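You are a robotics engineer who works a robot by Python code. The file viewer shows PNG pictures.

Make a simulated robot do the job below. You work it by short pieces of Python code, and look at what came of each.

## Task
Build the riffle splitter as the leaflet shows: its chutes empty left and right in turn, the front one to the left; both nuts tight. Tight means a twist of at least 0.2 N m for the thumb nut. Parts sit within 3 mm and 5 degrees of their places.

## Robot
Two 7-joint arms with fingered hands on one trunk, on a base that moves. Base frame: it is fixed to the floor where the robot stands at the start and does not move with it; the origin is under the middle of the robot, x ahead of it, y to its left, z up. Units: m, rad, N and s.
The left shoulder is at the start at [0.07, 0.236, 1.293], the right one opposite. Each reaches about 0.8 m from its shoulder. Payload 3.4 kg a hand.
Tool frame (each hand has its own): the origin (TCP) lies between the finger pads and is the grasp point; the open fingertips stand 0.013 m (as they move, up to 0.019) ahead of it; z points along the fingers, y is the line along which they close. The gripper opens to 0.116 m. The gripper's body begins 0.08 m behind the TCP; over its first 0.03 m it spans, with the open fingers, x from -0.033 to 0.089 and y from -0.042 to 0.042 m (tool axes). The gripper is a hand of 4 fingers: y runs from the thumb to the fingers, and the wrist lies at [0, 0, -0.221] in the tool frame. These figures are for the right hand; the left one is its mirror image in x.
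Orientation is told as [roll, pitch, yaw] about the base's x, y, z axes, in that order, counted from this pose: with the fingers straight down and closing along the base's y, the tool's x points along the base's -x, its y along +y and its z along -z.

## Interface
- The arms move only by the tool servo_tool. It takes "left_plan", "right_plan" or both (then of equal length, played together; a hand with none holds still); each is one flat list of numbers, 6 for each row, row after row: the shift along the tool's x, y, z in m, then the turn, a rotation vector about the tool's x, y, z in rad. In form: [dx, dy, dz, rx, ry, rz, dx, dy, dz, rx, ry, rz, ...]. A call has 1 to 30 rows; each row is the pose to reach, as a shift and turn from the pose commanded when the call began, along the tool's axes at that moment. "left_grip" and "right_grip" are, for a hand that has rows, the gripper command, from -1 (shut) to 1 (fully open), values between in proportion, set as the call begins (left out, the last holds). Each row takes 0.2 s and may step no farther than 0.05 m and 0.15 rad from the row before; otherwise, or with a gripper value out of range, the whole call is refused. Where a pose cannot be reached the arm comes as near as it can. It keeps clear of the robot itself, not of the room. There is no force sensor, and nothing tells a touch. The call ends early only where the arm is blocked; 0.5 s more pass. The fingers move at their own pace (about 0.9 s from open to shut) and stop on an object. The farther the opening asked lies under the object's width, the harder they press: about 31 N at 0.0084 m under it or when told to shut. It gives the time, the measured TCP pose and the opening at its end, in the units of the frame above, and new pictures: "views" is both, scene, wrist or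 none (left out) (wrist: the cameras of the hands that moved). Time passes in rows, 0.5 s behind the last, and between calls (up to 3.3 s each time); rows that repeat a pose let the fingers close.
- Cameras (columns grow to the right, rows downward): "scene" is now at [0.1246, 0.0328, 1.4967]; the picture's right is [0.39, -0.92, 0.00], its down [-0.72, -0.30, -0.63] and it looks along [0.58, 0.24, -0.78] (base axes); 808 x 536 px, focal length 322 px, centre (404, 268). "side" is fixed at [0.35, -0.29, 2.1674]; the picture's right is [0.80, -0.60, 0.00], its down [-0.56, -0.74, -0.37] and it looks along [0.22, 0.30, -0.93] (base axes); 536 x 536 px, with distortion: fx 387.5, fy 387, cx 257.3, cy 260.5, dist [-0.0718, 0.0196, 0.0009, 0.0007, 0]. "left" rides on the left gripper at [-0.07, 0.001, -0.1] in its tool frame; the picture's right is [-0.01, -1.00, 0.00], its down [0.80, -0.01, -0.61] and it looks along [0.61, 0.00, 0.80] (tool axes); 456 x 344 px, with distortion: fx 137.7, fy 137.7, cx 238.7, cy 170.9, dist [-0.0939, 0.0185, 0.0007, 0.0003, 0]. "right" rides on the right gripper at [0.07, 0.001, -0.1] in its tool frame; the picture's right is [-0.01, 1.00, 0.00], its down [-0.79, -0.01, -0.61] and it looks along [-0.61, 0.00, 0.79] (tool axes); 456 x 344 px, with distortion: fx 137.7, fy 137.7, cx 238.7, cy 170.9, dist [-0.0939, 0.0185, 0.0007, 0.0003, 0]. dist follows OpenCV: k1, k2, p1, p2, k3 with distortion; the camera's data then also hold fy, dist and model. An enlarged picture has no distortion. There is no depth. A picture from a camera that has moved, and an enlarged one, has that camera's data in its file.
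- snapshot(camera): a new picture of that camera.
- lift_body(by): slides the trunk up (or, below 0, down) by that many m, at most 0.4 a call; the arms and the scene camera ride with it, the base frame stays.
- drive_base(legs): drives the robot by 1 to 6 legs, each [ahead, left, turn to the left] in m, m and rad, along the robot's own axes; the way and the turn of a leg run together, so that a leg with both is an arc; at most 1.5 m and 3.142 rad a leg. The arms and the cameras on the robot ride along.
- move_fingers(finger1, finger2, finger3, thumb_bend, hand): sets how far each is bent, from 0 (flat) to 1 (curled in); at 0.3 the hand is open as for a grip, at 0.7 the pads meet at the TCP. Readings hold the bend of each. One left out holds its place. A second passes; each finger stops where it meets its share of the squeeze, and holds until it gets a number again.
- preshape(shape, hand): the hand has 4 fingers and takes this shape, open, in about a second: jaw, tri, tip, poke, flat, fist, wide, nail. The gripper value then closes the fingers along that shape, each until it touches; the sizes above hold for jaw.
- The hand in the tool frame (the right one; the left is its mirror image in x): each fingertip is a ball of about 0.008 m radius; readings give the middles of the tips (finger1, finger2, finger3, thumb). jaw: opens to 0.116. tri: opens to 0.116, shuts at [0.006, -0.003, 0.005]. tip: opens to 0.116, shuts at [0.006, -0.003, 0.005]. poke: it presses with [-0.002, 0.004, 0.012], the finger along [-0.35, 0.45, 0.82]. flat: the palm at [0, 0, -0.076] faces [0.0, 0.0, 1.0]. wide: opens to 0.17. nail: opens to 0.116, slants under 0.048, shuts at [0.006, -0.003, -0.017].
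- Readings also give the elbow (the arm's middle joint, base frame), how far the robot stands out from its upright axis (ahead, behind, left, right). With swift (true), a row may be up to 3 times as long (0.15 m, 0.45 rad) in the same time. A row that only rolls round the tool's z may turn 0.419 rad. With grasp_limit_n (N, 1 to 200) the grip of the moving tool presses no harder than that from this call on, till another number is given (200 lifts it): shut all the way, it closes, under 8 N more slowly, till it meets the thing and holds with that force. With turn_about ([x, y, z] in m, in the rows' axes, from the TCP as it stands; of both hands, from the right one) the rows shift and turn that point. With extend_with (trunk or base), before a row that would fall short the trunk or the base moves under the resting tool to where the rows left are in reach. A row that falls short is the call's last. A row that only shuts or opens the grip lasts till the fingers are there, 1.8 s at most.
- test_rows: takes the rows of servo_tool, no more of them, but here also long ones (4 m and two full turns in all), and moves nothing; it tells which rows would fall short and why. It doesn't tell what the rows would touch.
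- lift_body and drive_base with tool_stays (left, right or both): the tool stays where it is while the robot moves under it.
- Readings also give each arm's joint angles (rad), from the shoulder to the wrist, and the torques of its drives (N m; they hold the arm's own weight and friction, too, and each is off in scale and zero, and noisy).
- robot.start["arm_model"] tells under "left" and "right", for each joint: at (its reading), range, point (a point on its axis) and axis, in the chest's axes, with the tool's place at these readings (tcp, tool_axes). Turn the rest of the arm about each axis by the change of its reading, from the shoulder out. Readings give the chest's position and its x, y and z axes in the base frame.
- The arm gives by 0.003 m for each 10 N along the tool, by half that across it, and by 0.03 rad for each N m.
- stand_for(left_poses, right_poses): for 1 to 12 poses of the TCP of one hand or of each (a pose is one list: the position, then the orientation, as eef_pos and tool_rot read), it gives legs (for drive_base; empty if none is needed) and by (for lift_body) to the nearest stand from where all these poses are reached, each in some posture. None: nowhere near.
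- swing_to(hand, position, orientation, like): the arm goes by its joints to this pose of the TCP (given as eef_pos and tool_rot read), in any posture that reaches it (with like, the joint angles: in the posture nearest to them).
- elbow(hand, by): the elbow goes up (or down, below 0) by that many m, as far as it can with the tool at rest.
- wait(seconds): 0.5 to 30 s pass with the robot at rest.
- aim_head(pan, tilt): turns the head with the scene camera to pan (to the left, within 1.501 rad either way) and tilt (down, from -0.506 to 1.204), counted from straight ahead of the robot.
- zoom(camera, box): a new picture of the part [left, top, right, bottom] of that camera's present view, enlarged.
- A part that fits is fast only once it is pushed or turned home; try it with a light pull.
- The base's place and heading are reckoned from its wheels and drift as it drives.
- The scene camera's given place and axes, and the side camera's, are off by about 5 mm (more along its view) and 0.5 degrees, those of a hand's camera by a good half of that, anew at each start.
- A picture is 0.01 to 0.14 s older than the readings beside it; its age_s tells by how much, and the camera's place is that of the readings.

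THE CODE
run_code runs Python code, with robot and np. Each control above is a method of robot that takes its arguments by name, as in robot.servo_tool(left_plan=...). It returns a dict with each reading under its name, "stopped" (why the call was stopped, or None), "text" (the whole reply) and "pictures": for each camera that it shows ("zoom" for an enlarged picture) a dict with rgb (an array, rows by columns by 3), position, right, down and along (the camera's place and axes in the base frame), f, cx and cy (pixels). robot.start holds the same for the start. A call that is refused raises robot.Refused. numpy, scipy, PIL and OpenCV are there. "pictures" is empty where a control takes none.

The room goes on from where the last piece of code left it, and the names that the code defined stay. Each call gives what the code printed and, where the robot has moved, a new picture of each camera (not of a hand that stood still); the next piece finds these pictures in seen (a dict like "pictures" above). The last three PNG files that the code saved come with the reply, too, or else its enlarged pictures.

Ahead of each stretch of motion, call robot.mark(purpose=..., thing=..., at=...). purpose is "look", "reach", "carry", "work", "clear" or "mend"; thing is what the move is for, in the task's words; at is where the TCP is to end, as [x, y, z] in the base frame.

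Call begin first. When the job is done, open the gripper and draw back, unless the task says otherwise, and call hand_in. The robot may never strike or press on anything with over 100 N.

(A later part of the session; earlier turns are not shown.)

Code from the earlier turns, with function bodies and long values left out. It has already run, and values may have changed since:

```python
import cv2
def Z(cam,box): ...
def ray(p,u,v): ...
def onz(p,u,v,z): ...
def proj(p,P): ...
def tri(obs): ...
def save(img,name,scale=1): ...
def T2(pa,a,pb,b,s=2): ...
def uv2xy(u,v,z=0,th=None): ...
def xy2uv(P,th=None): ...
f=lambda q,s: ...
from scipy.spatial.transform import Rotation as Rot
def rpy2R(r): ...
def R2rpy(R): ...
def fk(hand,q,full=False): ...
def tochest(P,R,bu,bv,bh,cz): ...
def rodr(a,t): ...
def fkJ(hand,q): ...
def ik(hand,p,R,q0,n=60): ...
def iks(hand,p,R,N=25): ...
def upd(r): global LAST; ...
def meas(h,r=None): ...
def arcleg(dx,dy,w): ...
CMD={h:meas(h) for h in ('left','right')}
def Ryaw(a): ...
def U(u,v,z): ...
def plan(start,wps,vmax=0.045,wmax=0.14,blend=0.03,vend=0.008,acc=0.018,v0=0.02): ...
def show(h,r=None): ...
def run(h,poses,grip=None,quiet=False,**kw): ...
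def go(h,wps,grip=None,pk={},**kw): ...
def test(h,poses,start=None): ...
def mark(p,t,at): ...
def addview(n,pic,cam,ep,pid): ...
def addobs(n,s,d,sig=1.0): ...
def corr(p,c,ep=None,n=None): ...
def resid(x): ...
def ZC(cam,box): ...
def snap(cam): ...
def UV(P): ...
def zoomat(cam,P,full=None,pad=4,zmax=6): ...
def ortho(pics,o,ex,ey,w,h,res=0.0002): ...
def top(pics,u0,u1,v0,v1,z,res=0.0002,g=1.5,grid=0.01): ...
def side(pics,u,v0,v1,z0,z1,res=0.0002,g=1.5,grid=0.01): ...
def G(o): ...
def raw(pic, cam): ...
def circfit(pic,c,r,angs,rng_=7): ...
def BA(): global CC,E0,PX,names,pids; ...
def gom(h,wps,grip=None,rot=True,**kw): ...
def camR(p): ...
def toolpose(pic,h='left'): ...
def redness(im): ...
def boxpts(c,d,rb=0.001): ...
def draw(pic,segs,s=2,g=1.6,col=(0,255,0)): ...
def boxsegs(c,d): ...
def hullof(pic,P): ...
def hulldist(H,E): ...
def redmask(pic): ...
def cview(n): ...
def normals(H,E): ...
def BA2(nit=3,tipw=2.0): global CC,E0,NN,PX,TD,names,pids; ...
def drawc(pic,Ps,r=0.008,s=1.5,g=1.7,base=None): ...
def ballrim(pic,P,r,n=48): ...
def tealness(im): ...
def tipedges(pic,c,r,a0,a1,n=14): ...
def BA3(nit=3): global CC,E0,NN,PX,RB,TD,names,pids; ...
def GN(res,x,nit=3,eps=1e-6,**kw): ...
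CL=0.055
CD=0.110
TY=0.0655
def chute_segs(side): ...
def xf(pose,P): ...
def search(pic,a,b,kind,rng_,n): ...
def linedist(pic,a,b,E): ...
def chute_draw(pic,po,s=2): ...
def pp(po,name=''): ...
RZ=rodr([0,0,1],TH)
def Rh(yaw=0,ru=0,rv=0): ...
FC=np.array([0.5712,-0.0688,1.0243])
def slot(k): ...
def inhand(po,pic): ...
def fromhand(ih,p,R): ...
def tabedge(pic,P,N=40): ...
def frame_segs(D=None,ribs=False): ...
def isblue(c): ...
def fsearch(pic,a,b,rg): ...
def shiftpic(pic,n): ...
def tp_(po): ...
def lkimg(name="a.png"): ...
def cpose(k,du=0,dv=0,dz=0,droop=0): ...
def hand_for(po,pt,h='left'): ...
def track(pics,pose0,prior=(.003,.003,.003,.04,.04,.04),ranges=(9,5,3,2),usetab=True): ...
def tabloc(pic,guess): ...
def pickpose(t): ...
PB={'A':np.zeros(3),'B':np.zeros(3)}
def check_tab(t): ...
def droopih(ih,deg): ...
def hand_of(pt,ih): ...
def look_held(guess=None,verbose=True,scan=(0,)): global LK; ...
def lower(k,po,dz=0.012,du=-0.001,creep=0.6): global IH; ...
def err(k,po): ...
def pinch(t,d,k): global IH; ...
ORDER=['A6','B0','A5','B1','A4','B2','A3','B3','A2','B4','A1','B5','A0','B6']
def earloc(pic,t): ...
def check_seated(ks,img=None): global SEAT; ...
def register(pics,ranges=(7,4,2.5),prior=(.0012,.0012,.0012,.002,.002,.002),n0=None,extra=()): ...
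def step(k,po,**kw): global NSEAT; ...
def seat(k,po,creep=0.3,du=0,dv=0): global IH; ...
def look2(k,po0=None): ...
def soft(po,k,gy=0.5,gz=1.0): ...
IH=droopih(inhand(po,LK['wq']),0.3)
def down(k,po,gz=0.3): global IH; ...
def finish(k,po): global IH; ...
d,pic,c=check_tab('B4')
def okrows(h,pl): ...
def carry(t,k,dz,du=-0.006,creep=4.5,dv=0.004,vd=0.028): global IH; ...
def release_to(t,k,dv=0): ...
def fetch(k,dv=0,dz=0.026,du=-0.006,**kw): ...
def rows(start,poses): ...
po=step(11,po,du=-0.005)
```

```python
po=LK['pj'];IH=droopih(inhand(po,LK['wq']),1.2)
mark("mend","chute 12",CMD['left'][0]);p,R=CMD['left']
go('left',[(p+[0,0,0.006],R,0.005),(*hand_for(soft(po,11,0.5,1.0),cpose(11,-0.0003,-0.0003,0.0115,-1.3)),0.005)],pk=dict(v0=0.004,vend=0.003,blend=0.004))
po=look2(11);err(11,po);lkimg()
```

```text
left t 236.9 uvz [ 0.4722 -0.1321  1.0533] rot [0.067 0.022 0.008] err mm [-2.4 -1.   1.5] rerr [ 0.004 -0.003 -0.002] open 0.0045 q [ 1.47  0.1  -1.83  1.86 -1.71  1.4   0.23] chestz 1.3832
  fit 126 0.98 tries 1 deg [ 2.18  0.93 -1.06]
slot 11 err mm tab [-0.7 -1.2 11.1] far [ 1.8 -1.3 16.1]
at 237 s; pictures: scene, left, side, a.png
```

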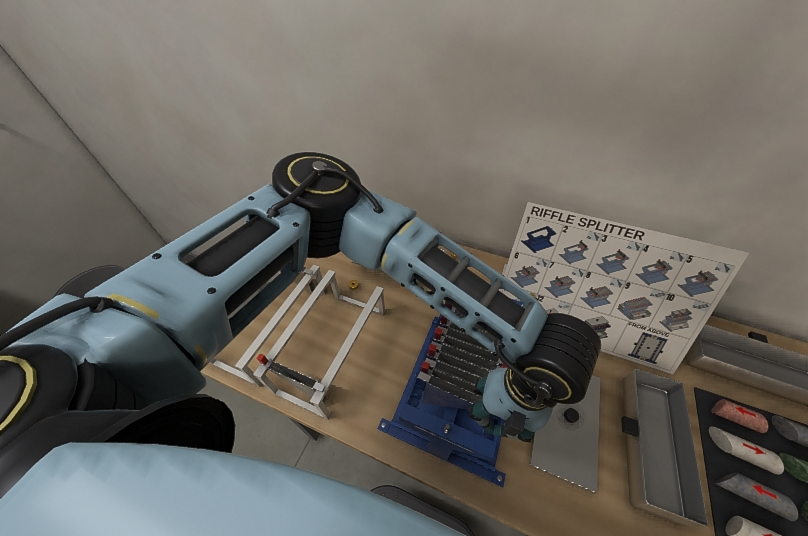

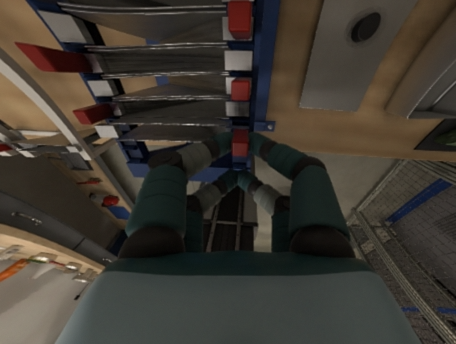

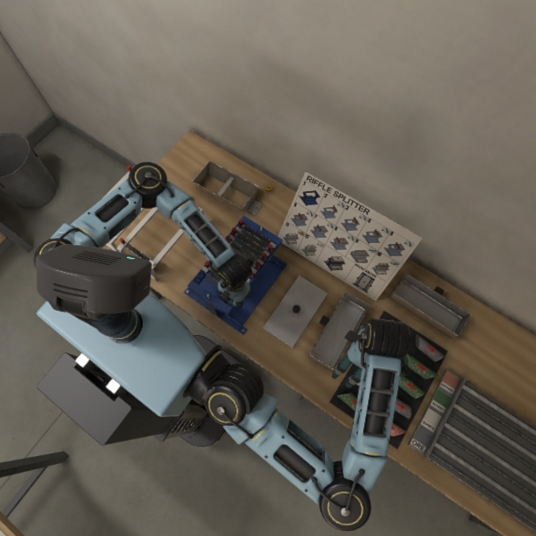

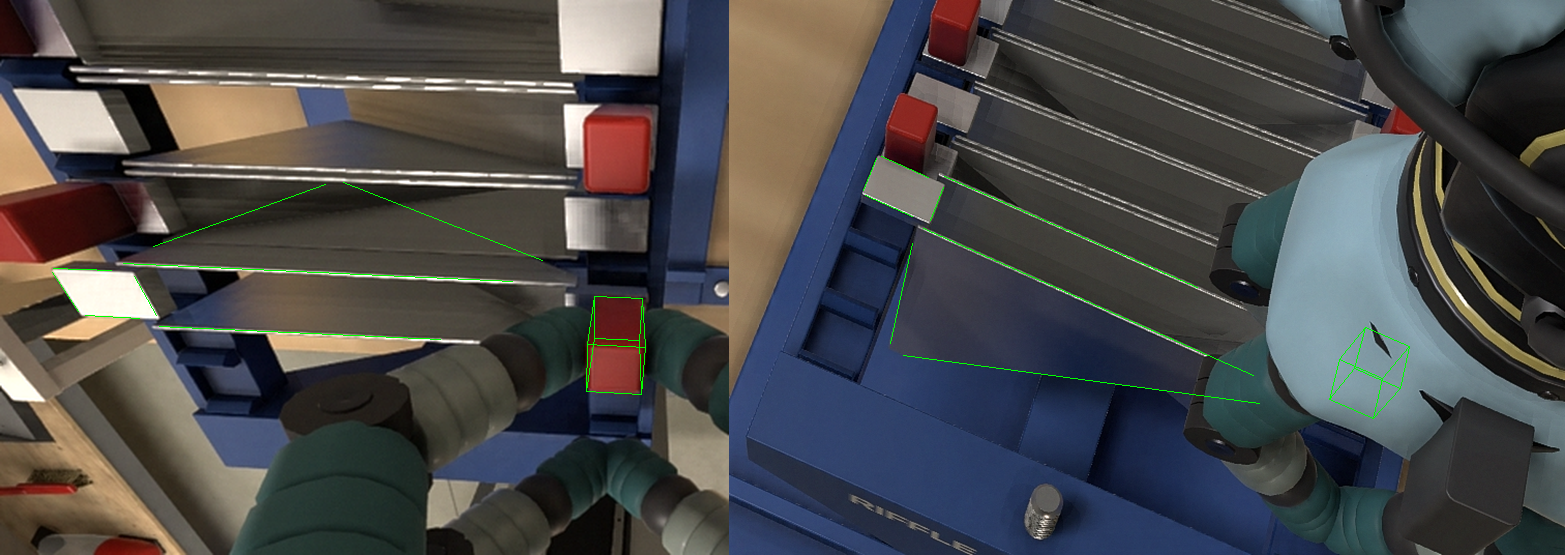

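```python
IH=inhand(po,LK['wq'])
go('left',[(*hand_for(soft(po,11,0.6,1.25),cpose(11,-0.0003,-0.0003,0.0115,0.3)),0.004)],pk=dict(v0=0.003,vend=0.003),quiet=True)
po=look2(11);e=err(11,po);lkimg()
if abs(e[1,0])<1.3:
    e=down(11,po,0.8);NSEAT=12
```

```text
fit 126 0.98 tries 1 deg [-0.32  0.17  0.06]
slot 11 err mm tab [-1.3 -0.  11.5] far [-1.4 -0.  10.8]
at 239 s; pictures: scene, side, a.png
```

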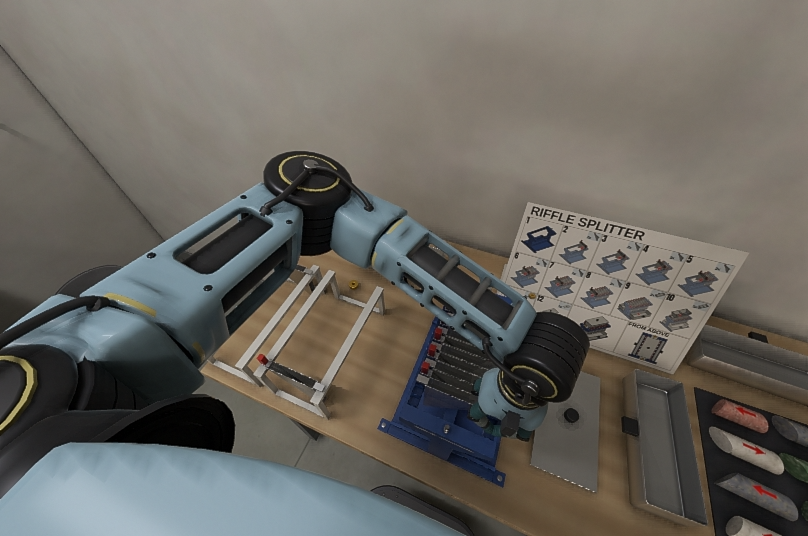

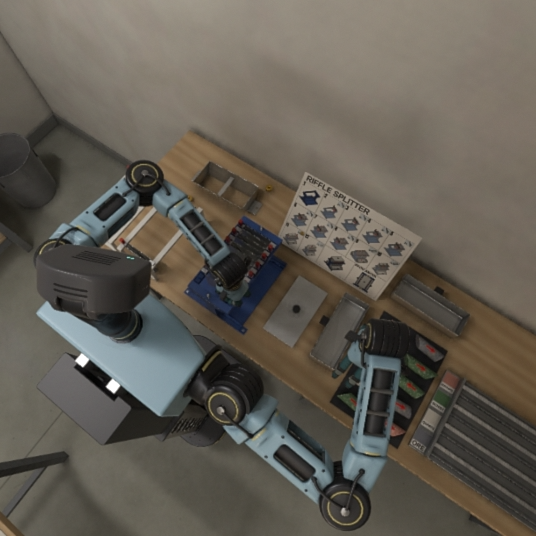

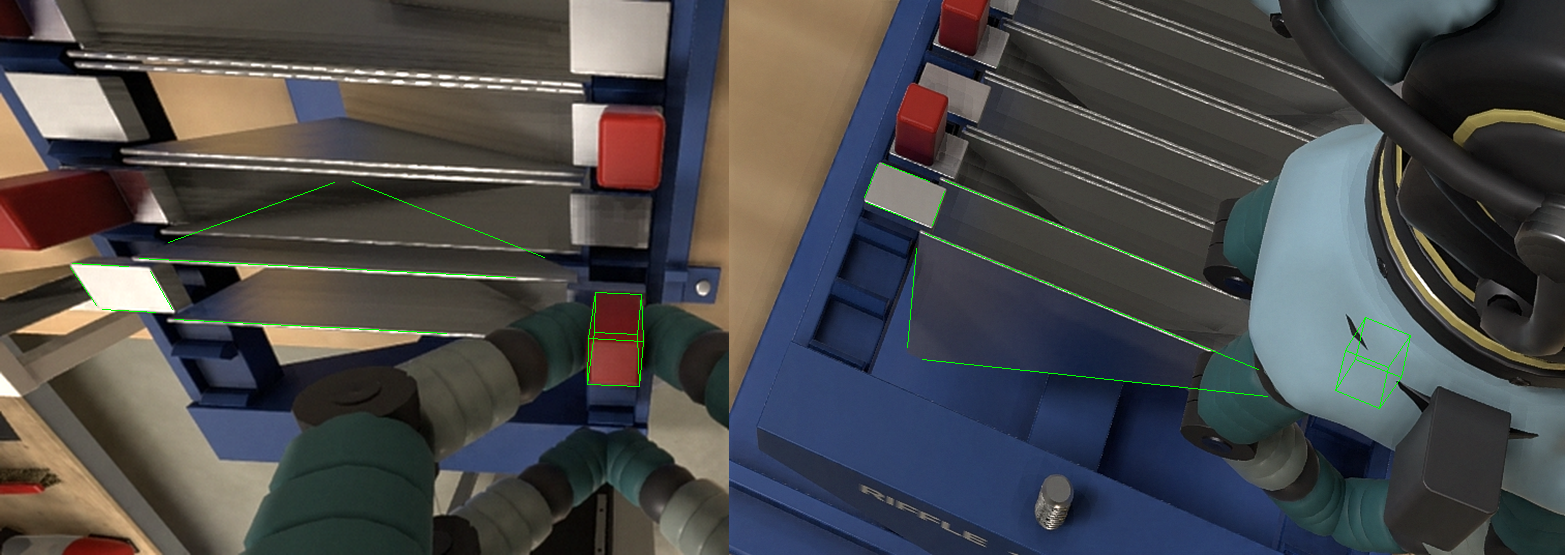

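```python
def down(k,po,gz=0.3):
    global IH
    sg=1 if k%2==0 else -1
    IH=droopih(inhand(po,LK['wq']),0.3);ps=soft(po,k,0.5,gz);z=tp_(po)[2]-FC[2]
    w=[(*hand_for(ps,cpose(k,-0.0003,0.0003*sg,min(0.0105,z-0.002),0.3)),0.005),(*hand_for(ps,cpose(k,-0.0001,0.0003*sg,-0.001,0.5)),0.005)]
    go('left',w,pk=dict(v0=0.003,vend=0.003,blend=0.004),quiet=True)
    po=look2(k);e=err(k,po);lkimg()
    assert np.abs(e[:,0]).max()<2.2 and np.abs(e[:,1]).max()<1.7 and abs(e[0,2])<1.8 and e[1,2]<4.0,'not seated'
    return e
mark("carry","chute 12",CMD['left'][0]-[0,0,0.012])
e=down(11,po,0.8);NSEAT=12
po=fetch(12,dv=-0.0005*e[:,1].mean(),du=-0.005)
```

```text
fit 125 0.98 tries 1 deg [-0.23  1.09  0.39]
slot 11 err mm tab [ 0.3 -0.2  0.2] far [-0.6 -0.2 -0.4]
left t 246.0 uvz [0.6399 0.4888 0.9874] rot [0.002 0.001 0.005] err mm [-1.4  0.6  3.3] rerr [0.002 0.002 0.005] open 0.0314 q [ 1.32  1.1  -1.87  0.85 -1.3   1.1  -1.87] chestz 1.3834
tab [0.6594 0.4876 0.9935] inl 0.61 pinch [0.6597 0.489  0.983 ] off mm [-0.3 -1.4 10.5]
  seated 11 tab [ 0.1 -0.3] far ear [-0.8 -0.1]
pinch width 0.0207
gripped tab ear [0.6604 0.486  0.9677] far ear [0.6602 0.355  0.9666] tip [0.6601 0.3664 0.8567] deg [ 0.5   0.06 -0.06]
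  tab in hand [-0.0193 -0.0011  0.0185]
left t 254.2 uvz [0.4467 0.0041 1.0683] rot [-0.071  0.003  0.007] err mm [-2.2 -0.5  0.6] rerr [0.004 0.003 0.   ] open 0.0087 q [ 1.66  0.71 -2.03  2.42 -1.84  1.19  0.18] chestz 1.3805
  fit 123 0.95 tries 1 deg [-0.29  0.11 -1.17]
slot 12 err mm tab [-6.8  3.5 25.3] far [-9.5  3.5 25.9]
at 254 s; pictures: scene, left, side, a.png
```

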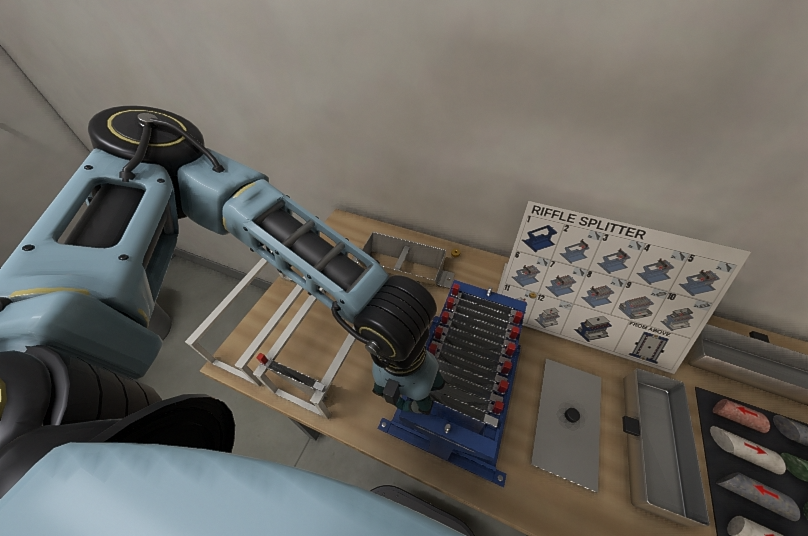

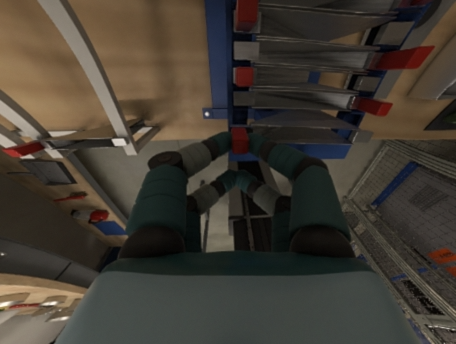

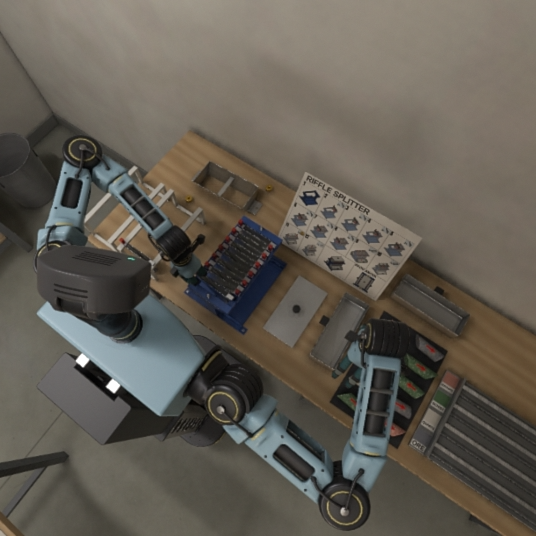

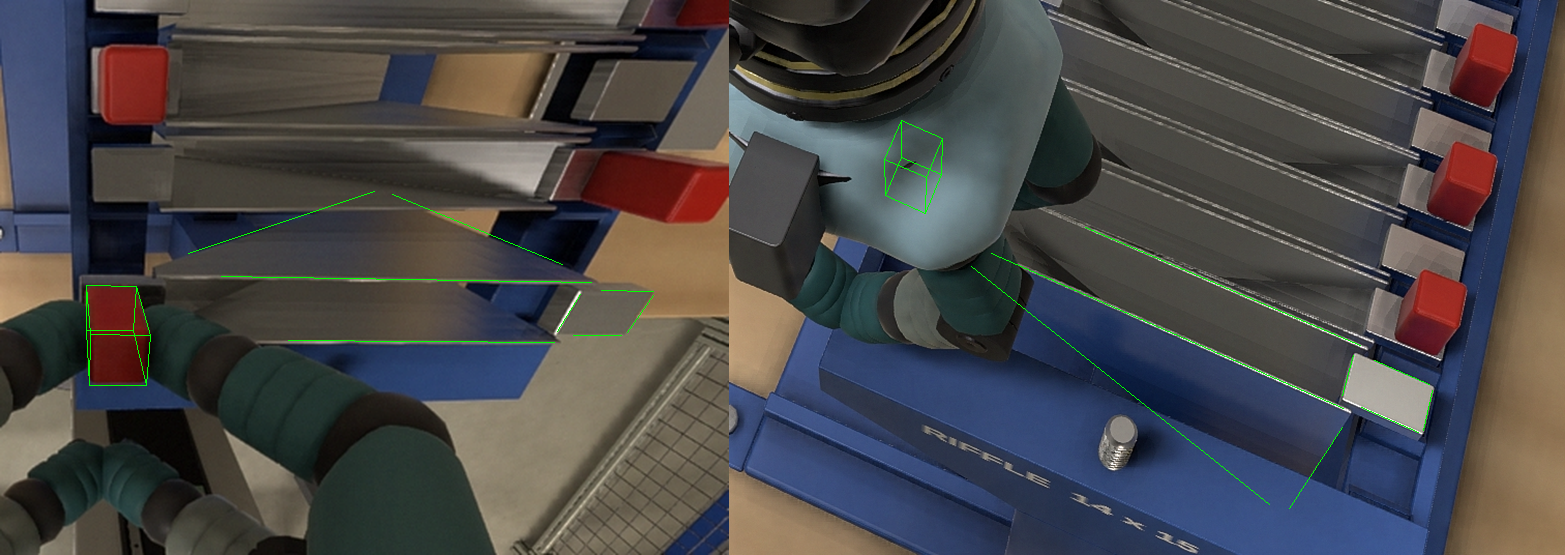

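```python
IH=droopih(inhand(po,LK['wq']),0.3)
go('left',[(*hand_for(soft(po,12,0.5,1.0),cpose(12,-0.0012,0.0004,0.013,0)),0.006)],pk=dict(v0=0.004,vend=0.003),quiet=True)
po=look2(12);e=err(12,po);assert LK['ok']
e=down(12,po,0.9);NSEAT=13
PB['B']=RZ@[0.0028,0,-0.001]
po=fetch(13,dv=-0.0005*e[:,1].mean(),du=0.0012,dz=0.128)
```

```text
fit 126 0.92 tries 1 deg [ 0.15  0.21 -0.13]
slot 12 err mm tab [-2.2  0.7 13.9] far [-2.5  0.7 13.5]
  fit 120 0.95 tries 1 deg [ 0.09 -0.32 -0.09]
slot 12 err mm tab [ 0.2  0.5 -0.1] far [ 0.   0.5 -0.4]
left t 264.4 uvz [0.4438 0.3078 0.9828] rot [ 0.002  0.003 -3.142] err mm [-2.3  0.6 -1. ] rerr [-0.001 -0.003  0.001] open 0.0302 q [ 1.52  1.76 -2.19  2.2  -2.    1.03  2.13] chestz 1.3837
tab [0.4264 0.3083 0.9935] inl 0.66 pinch [0.428  0.3075 0.9779] off mm [-1.5  0.8 15.6]
  seated 12 tab [0.3 0.5] far ear [-0.   0.3]
pinch width 0.0215
gripped tab ear [0.4246 0.3086 0.9687] far ear [0.4258 0.1776 0.9672] tip [0.4249 0.1893 0.8573] deg [0.65 0.44 0.52]
  tab in hand [-0.0203 -0.0011  0.0152]
left t 273.9 uvz [ 0.4347 -0.1341  1.1665] rot [ 0.101  0.01  -0.009] err mm [-1.6  0.9 -0.3] rerr [-0.001 -0.002  0.001] open 0.0059 q [ 1.66  0.06 -1.61  2.   -1.46  1.59  0.35] chestz 1.3828
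  fit 152 0.88 tries 1 deg [ 0.64 -0.22 -0.93]
slot 13 err mm tab [ -0.9  -3.9 126.3] far [  1.2  -4.  127.8]
at 274 s; pictures: scene, left, side, a.png
```

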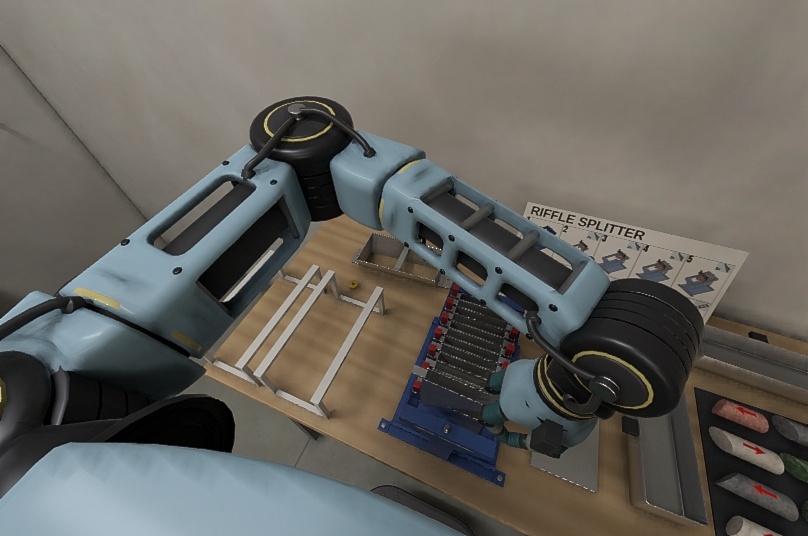

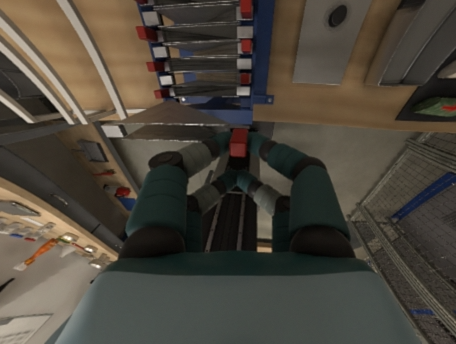

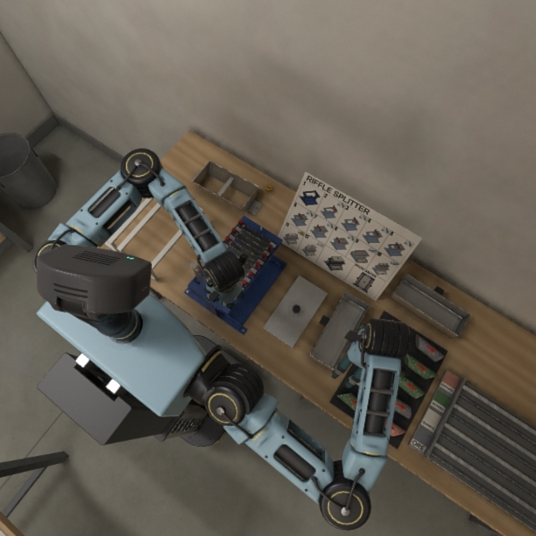

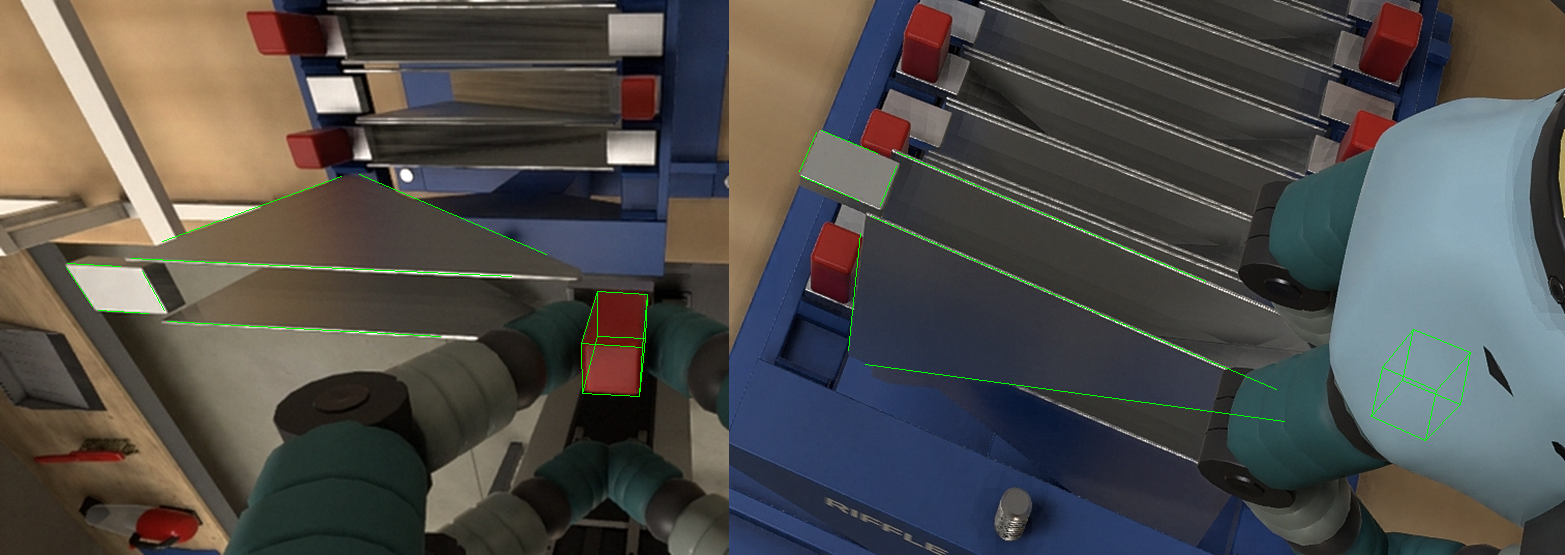

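```python
pp(po);pp(LK['pw'],'wrist')
IH=droopih(inhand(po,LK['wq']),0.3)
go('left',[(*hand_for(soft(po,13,1.0,0.8),cpose(13,-0.0003,-0.004,0.1155,0.3)),0.005)],pk=dict(v0=0.003,vend=0.003))
po=look2(13);err(13,po);pp(po);pp(LK['pw'],'wrist')
tip=xf(po,[0,-CL,-CD])[0]
e1=shiftpic(zoomat('left',[tip+[0.02,0.02,0],tip-[0.02,0.04,0]]),LK['xw']);e2=zoomat('scene',[tip+[0.02,0.02,0],tip-[0.02,0.04,0]])
q=proj(e2,UV(tip))[0].astype(int)
A_=cv2.resize(np.clip(e1['rgb']*1.9,0,255),None,fx=1.6,fy=1.6,interpolation=cv2.INTER_CUBIC)
B_=cv2.resize(np.clip(e2['rgb'][q[1]-90:q[1]+90,q[0]-70:q[0]+110]*2.2,0,255),(A_.shape[0],A_.shape[0]),interpolation=cv2.INTER_CUBIC)
save(np.clip(np.hstack([A_,B_]),0,255),"b.png")
```

```text
tab ear [ 0.4533 -0.1382  1.1506] far ear [ 0.4554 -0.0073  1.1521] tip [ 0.4557 -0.0165  1.042 ] deg [-0.64  0.22 -0.93]
wrist tab ear [ 0.4533 -0.1381  1.1504] far ear [ 0.4552 -0.0071  1.1518] tip [ 0.4556 -0.0164  1.0417] deg [-0.62  0.29 -0.86]
left t 275.2 uvz [ 0.434  -0.1353  1.1577] rot [0.09  0.017 0.001] err mm [-2.9 -0.4  1.7] rerr [ 0.003  0.003 -0.002] open 0.0059 q [ 1.65  0.07 -1.63  2.   -1.48  1.56  0.36] chestz 1.3828
  fit 155 0.92 tries 1 deg [-0.06  0.07 -0.3 ]
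slot 13 err mm tab [ -1.7  -5.  116.9] far [ -1.   -5.  116.7]
 tab ear [ 0.4525 -0.1393  1.1412] far ear [ 0.4532 -0.0083  1.141 ] tip [ 0.453  -0.0189  1.031 ] deg [ 0.06 -0.07 -0.3 ]
wrist tab ear [ 0.4526 -0.1392  1.1411] far ear [ 0.453  -0.0082  1.1409] tip [ 0.4528 -0.0189  1.0309] deg [ 0.12 -0.1  -0.19]
at 275 s; pictures: scene, left, side, b.png
```

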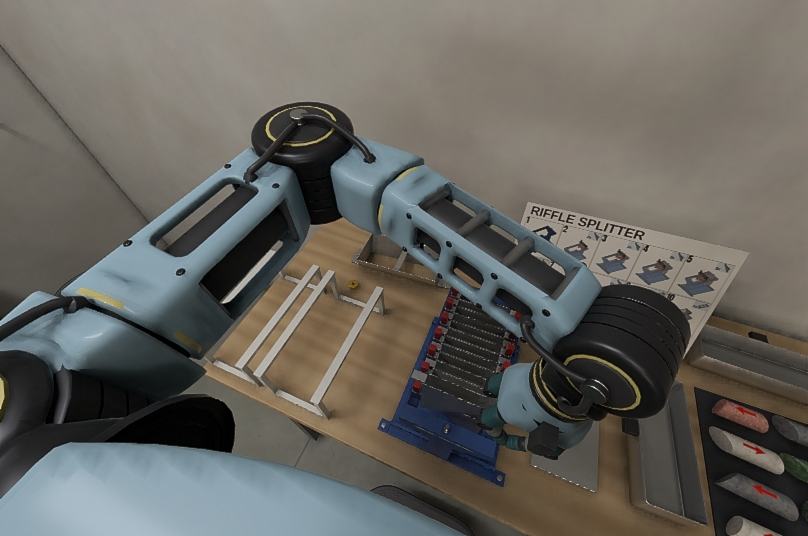

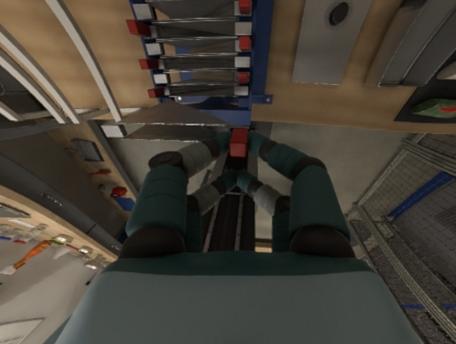

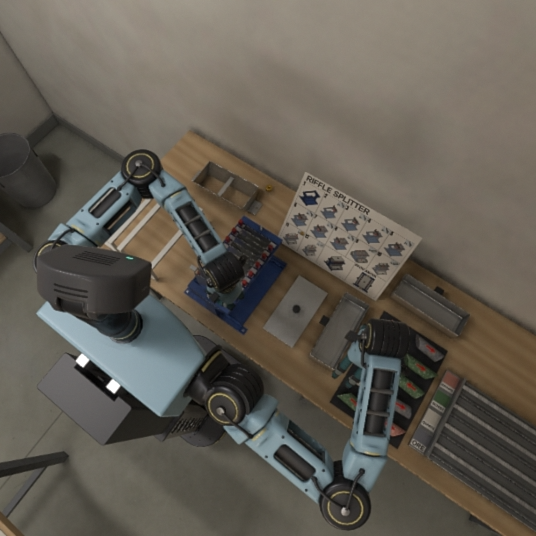

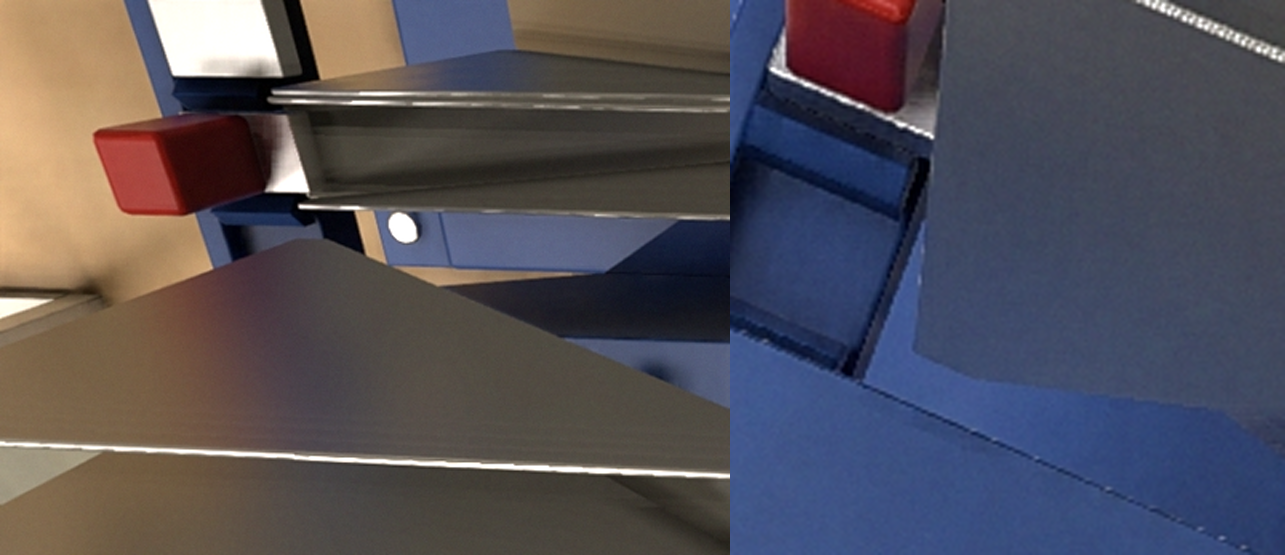

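```python
IH=droopih(inhand(po,LK['wq']),0.3)
p,R=CMD['left']
go('left',[(p+RZ@[0.0009,0.0005,-0.006],R,0.004),(p+RZ@[0.001,0.001,-0.027],R,0.005)],pk=dict(v0=0.003,vend=0.004,blend=0.004))
po=look2(13);err(13,po);pp(po);lkimg()
```

```text
left t 277.3 uvz [ 0.4347 -0.1335  1.13  ] rot [0.09  0.017 0.001] err mm [-3.2  0.4  1. ] rerr [ 0.003  0.003 -0.002] open 0.0059 q [ 1.61  0.07 -1.7   2.   -1.54  1.52  0.36] chestz 1.3828
  fit 150 0.89 tries 2 deg [-0.12 -0.   -0.38]
slot 13 err mm tab [-1.4 -2.5 89.5] far [-0.5 -2.5 89.2]
 tab ear [ 0.4528 -0.1368  1.1138] far ear [ 0.4537 -0.0058  1.1135] tip [ 0.4536 -0.0166  1.0035] deg [ 0.12  0.   -0.38]
at 277 s; pictures: scene, left, side, a.png
```

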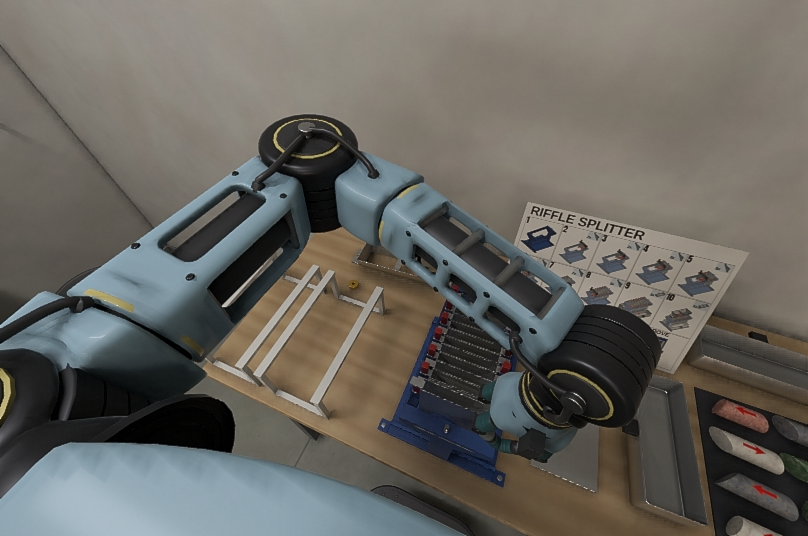

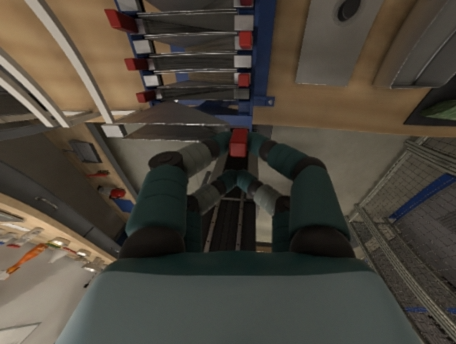

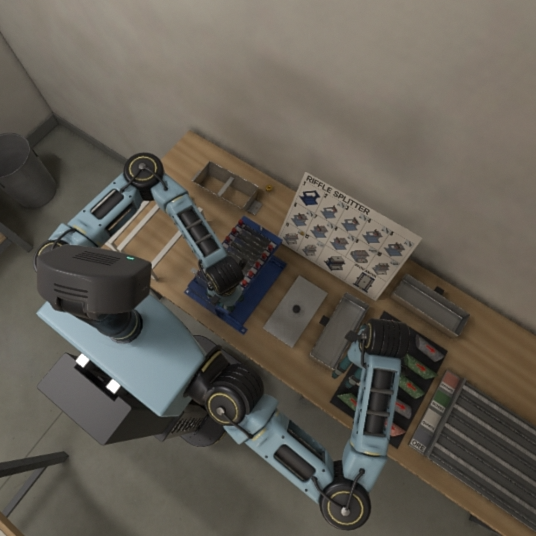

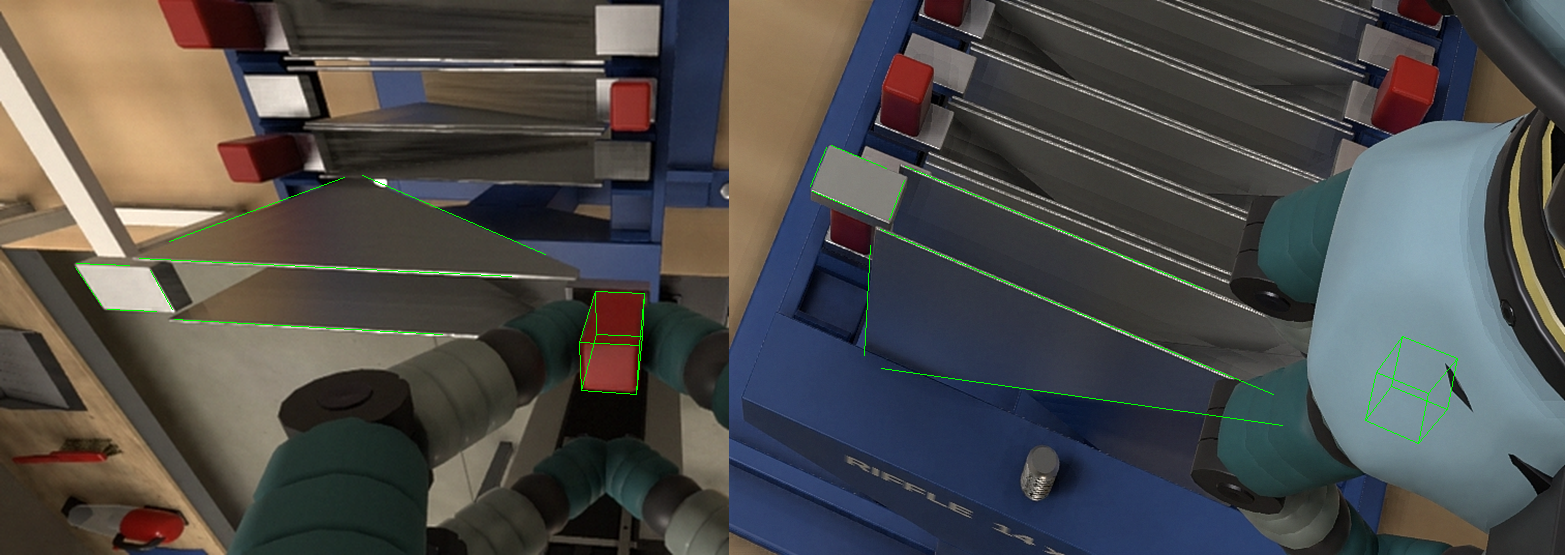

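```python
IH=droopih(inhand(po,LK['wq']),1.0)
go('left',[(*hand_for(soft(po,13,0.5,0.7),cpose(13,-0.0003,-0.002,0.05,-0.3)),0.012),(*hand_for(soft(po,13,0.5,0.7),cpose(13,-0.0003,-0.0005,0.013,-0.6)),0.009)],pk=dict(v0=0.005,vend=0.004,blend=0.01))
po=look2(13);e=err(13,po);pp(po);lkimg()
assert LK['ok'] and np.abs(e[:,0]).max()<2.2
e=down(13,po,0.7);NSEAT=14
```

```text
left t 279.6 uvz [ 0.4368 -0.131   1.0544] rot [0.1   0.016 0.009] err mm [-2.2  1.2  1.9] rerr [0.001 0.001 0.001] open 0.0059 q [ 1.5   0.04 -1.86  1.93 -1.7   1.41  0.35] chestz 1.3828
  fit 113 0.87 tries 2 deg [0.31 1.64 0.07]
slot 13 err mm tab [ 0.7 -0.4 14.6] far [ 0.6 -0.4 15.3]
 tab ear [ 0.4549 -0.1347  1.0389] far ear [ 0.4548 -0.0037  1.0396] tip [ 0.4516 -0.0136  0.9296] deg [-0.31 -1.64  0.08]
  fit 112 0.96 tries 1 deg [0.05 0.87 0.11]
slot 13 err mm tab [-0.8 -0.4 -0.8] far [-1.1 -0.4 -0.6]
at 281 s; pictures: scene, left, side, a.png
```

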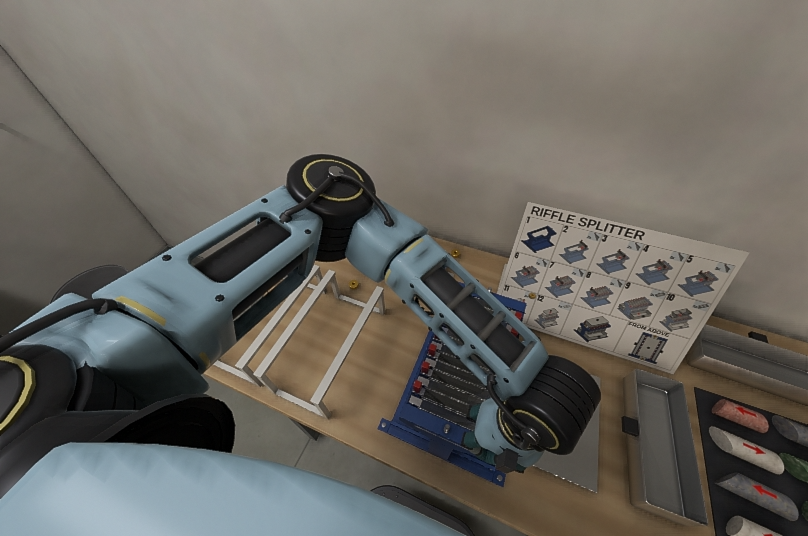

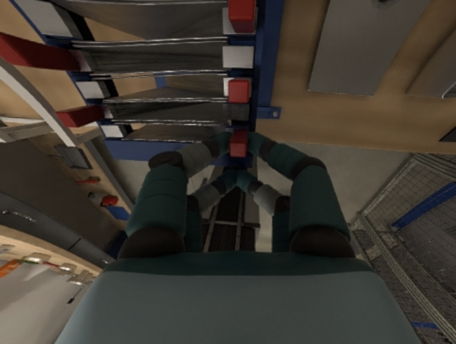

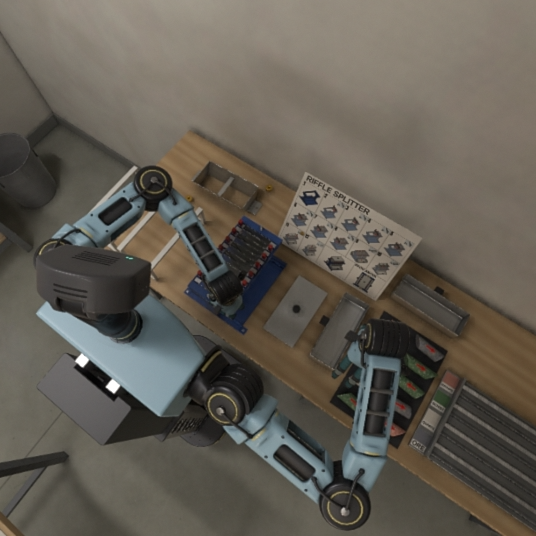

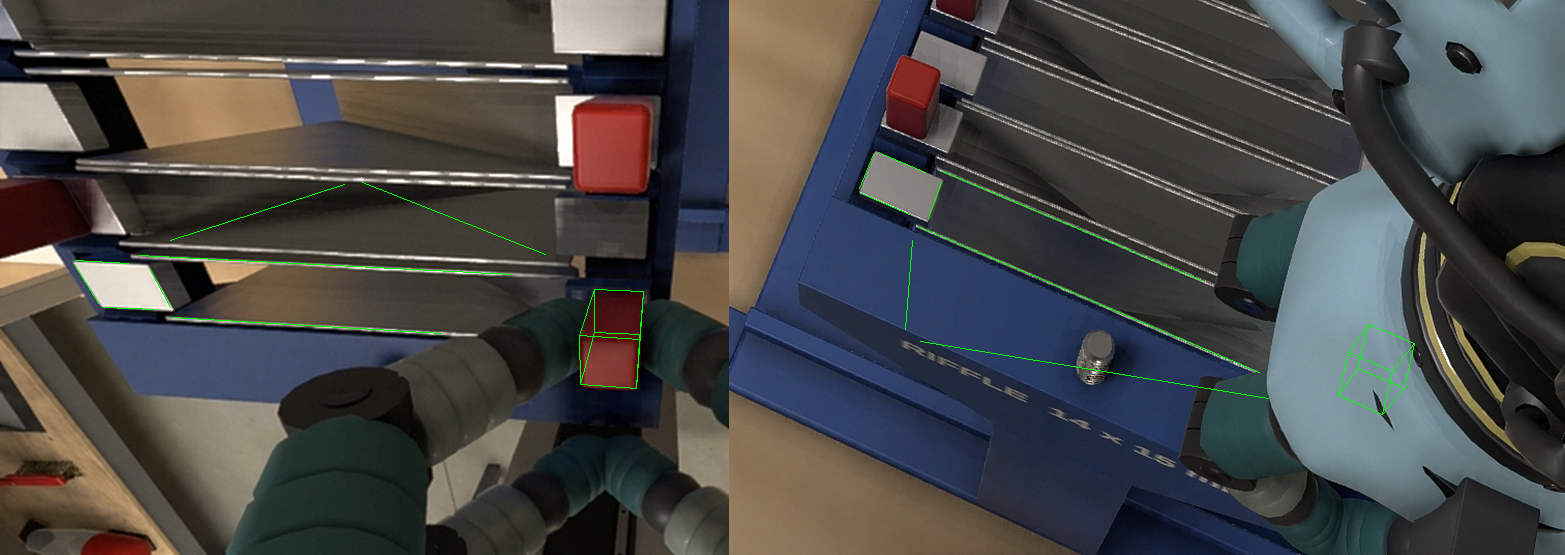

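```python
p,R=CMD['left'];c=xy2uv(p)
mark("clear","chute 14",U(0.52,0.33,1.17))
run('left',[(p+[0,0,0.001],R)],grip=G(0.03),quiet=True)
go('left',[(U(c[0],c[1],1.11),R,0.025),(U(0.50,0.08,1.15),Ryaw(0)),(U(0.52,0.33,1.17),Ryaw(0))],pk=dict(blend=0.04,v0=0.01))
print(check_seated(list(range(7)),None),check_seated(list(range(7,14)),None))
fs=snap('scene');fd=snap('side')
sfr=zoomat('scene',[[0.74,0.07,1.05],[0.74,-0.2,1.05],[0.415,0.07,0.85],[0.415,-0.2,0.85]],fs);save(np.clip(sfr['rgb']*1.7,0,255),"a.png",1.6)
P1=zoomat('scene',[[0.75,-0.22,0.86],[0.75,-0.53,0.91],[0.47,-0.22,0.85],[0.47,-0.53,0.91]],fs);save(np.clip(P1['rgb']*1.6,0,255),"b.png",1.6)
fr=snap('right')
P2=zoomat('right',[[0.75,-0.35,0.86],[0.75,-0.53,0.91],[0.47,-0.35,0.85],[0.47,-0.53,0.91]],fr);save(np.clip(P2['rgb']*1.6,0,255),"c.png",2.6)
```

```text
left t 286.5 uvz [0.518  0.3305 1.1708] rot [0.006 0.    0.002] err mm [-2.   0.5  0.8] rerr [0.006 0.002 0.002] open 0.0313 q [ 1.7   1.73 -1.65  2.14 -1.57  1.62 -1.16] chestz 1.38
  seated 0 tab [0.  0.2] far ear [0.1 0. ]
  seated 1 tab [-0.2  0.5] far ear [0.1 0.4]
  seated 2 tab [0.  0.5] far ear [-1.3  0.3]
  seated 3 tab [0.3 0.3] far ear [-0.1  0.3]
  seated 4 tab [ 0.3 -0.4] far ear [-0.2 -0.6]
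  seated 5 tab [-0.1  0.4] far ear [-0.2  0.4]
  seated 6 tab [-0.2  0.4] far ear [-0.   0.3]
  seated 7 tab [-0.5  0.4] far ear [-0.1  0.7]
  seated 8 tab [ 0.3 -0.5] far ear [-1.  -0.6]
  seated 9 tab [ 0.1 -0.9] far ear [ 0.2 -0.7]
  seated 10 tab [ 0.3 -0.4] far ear [-0.3 -0.4]
  seated 11 tab [-0.1 -0.3] far ear [-0.8 -0.1]
  seated 12 tab [0.1 0.6] far ear [-0.1  0.5]
  seated 13 tab [-0.9 -0.6] far ear [-1.1 -0.4]
1.2592121163951377 1.0847399840828256
at 286 s; pictures: scene, left, side, a.png, b.png, c.png
```

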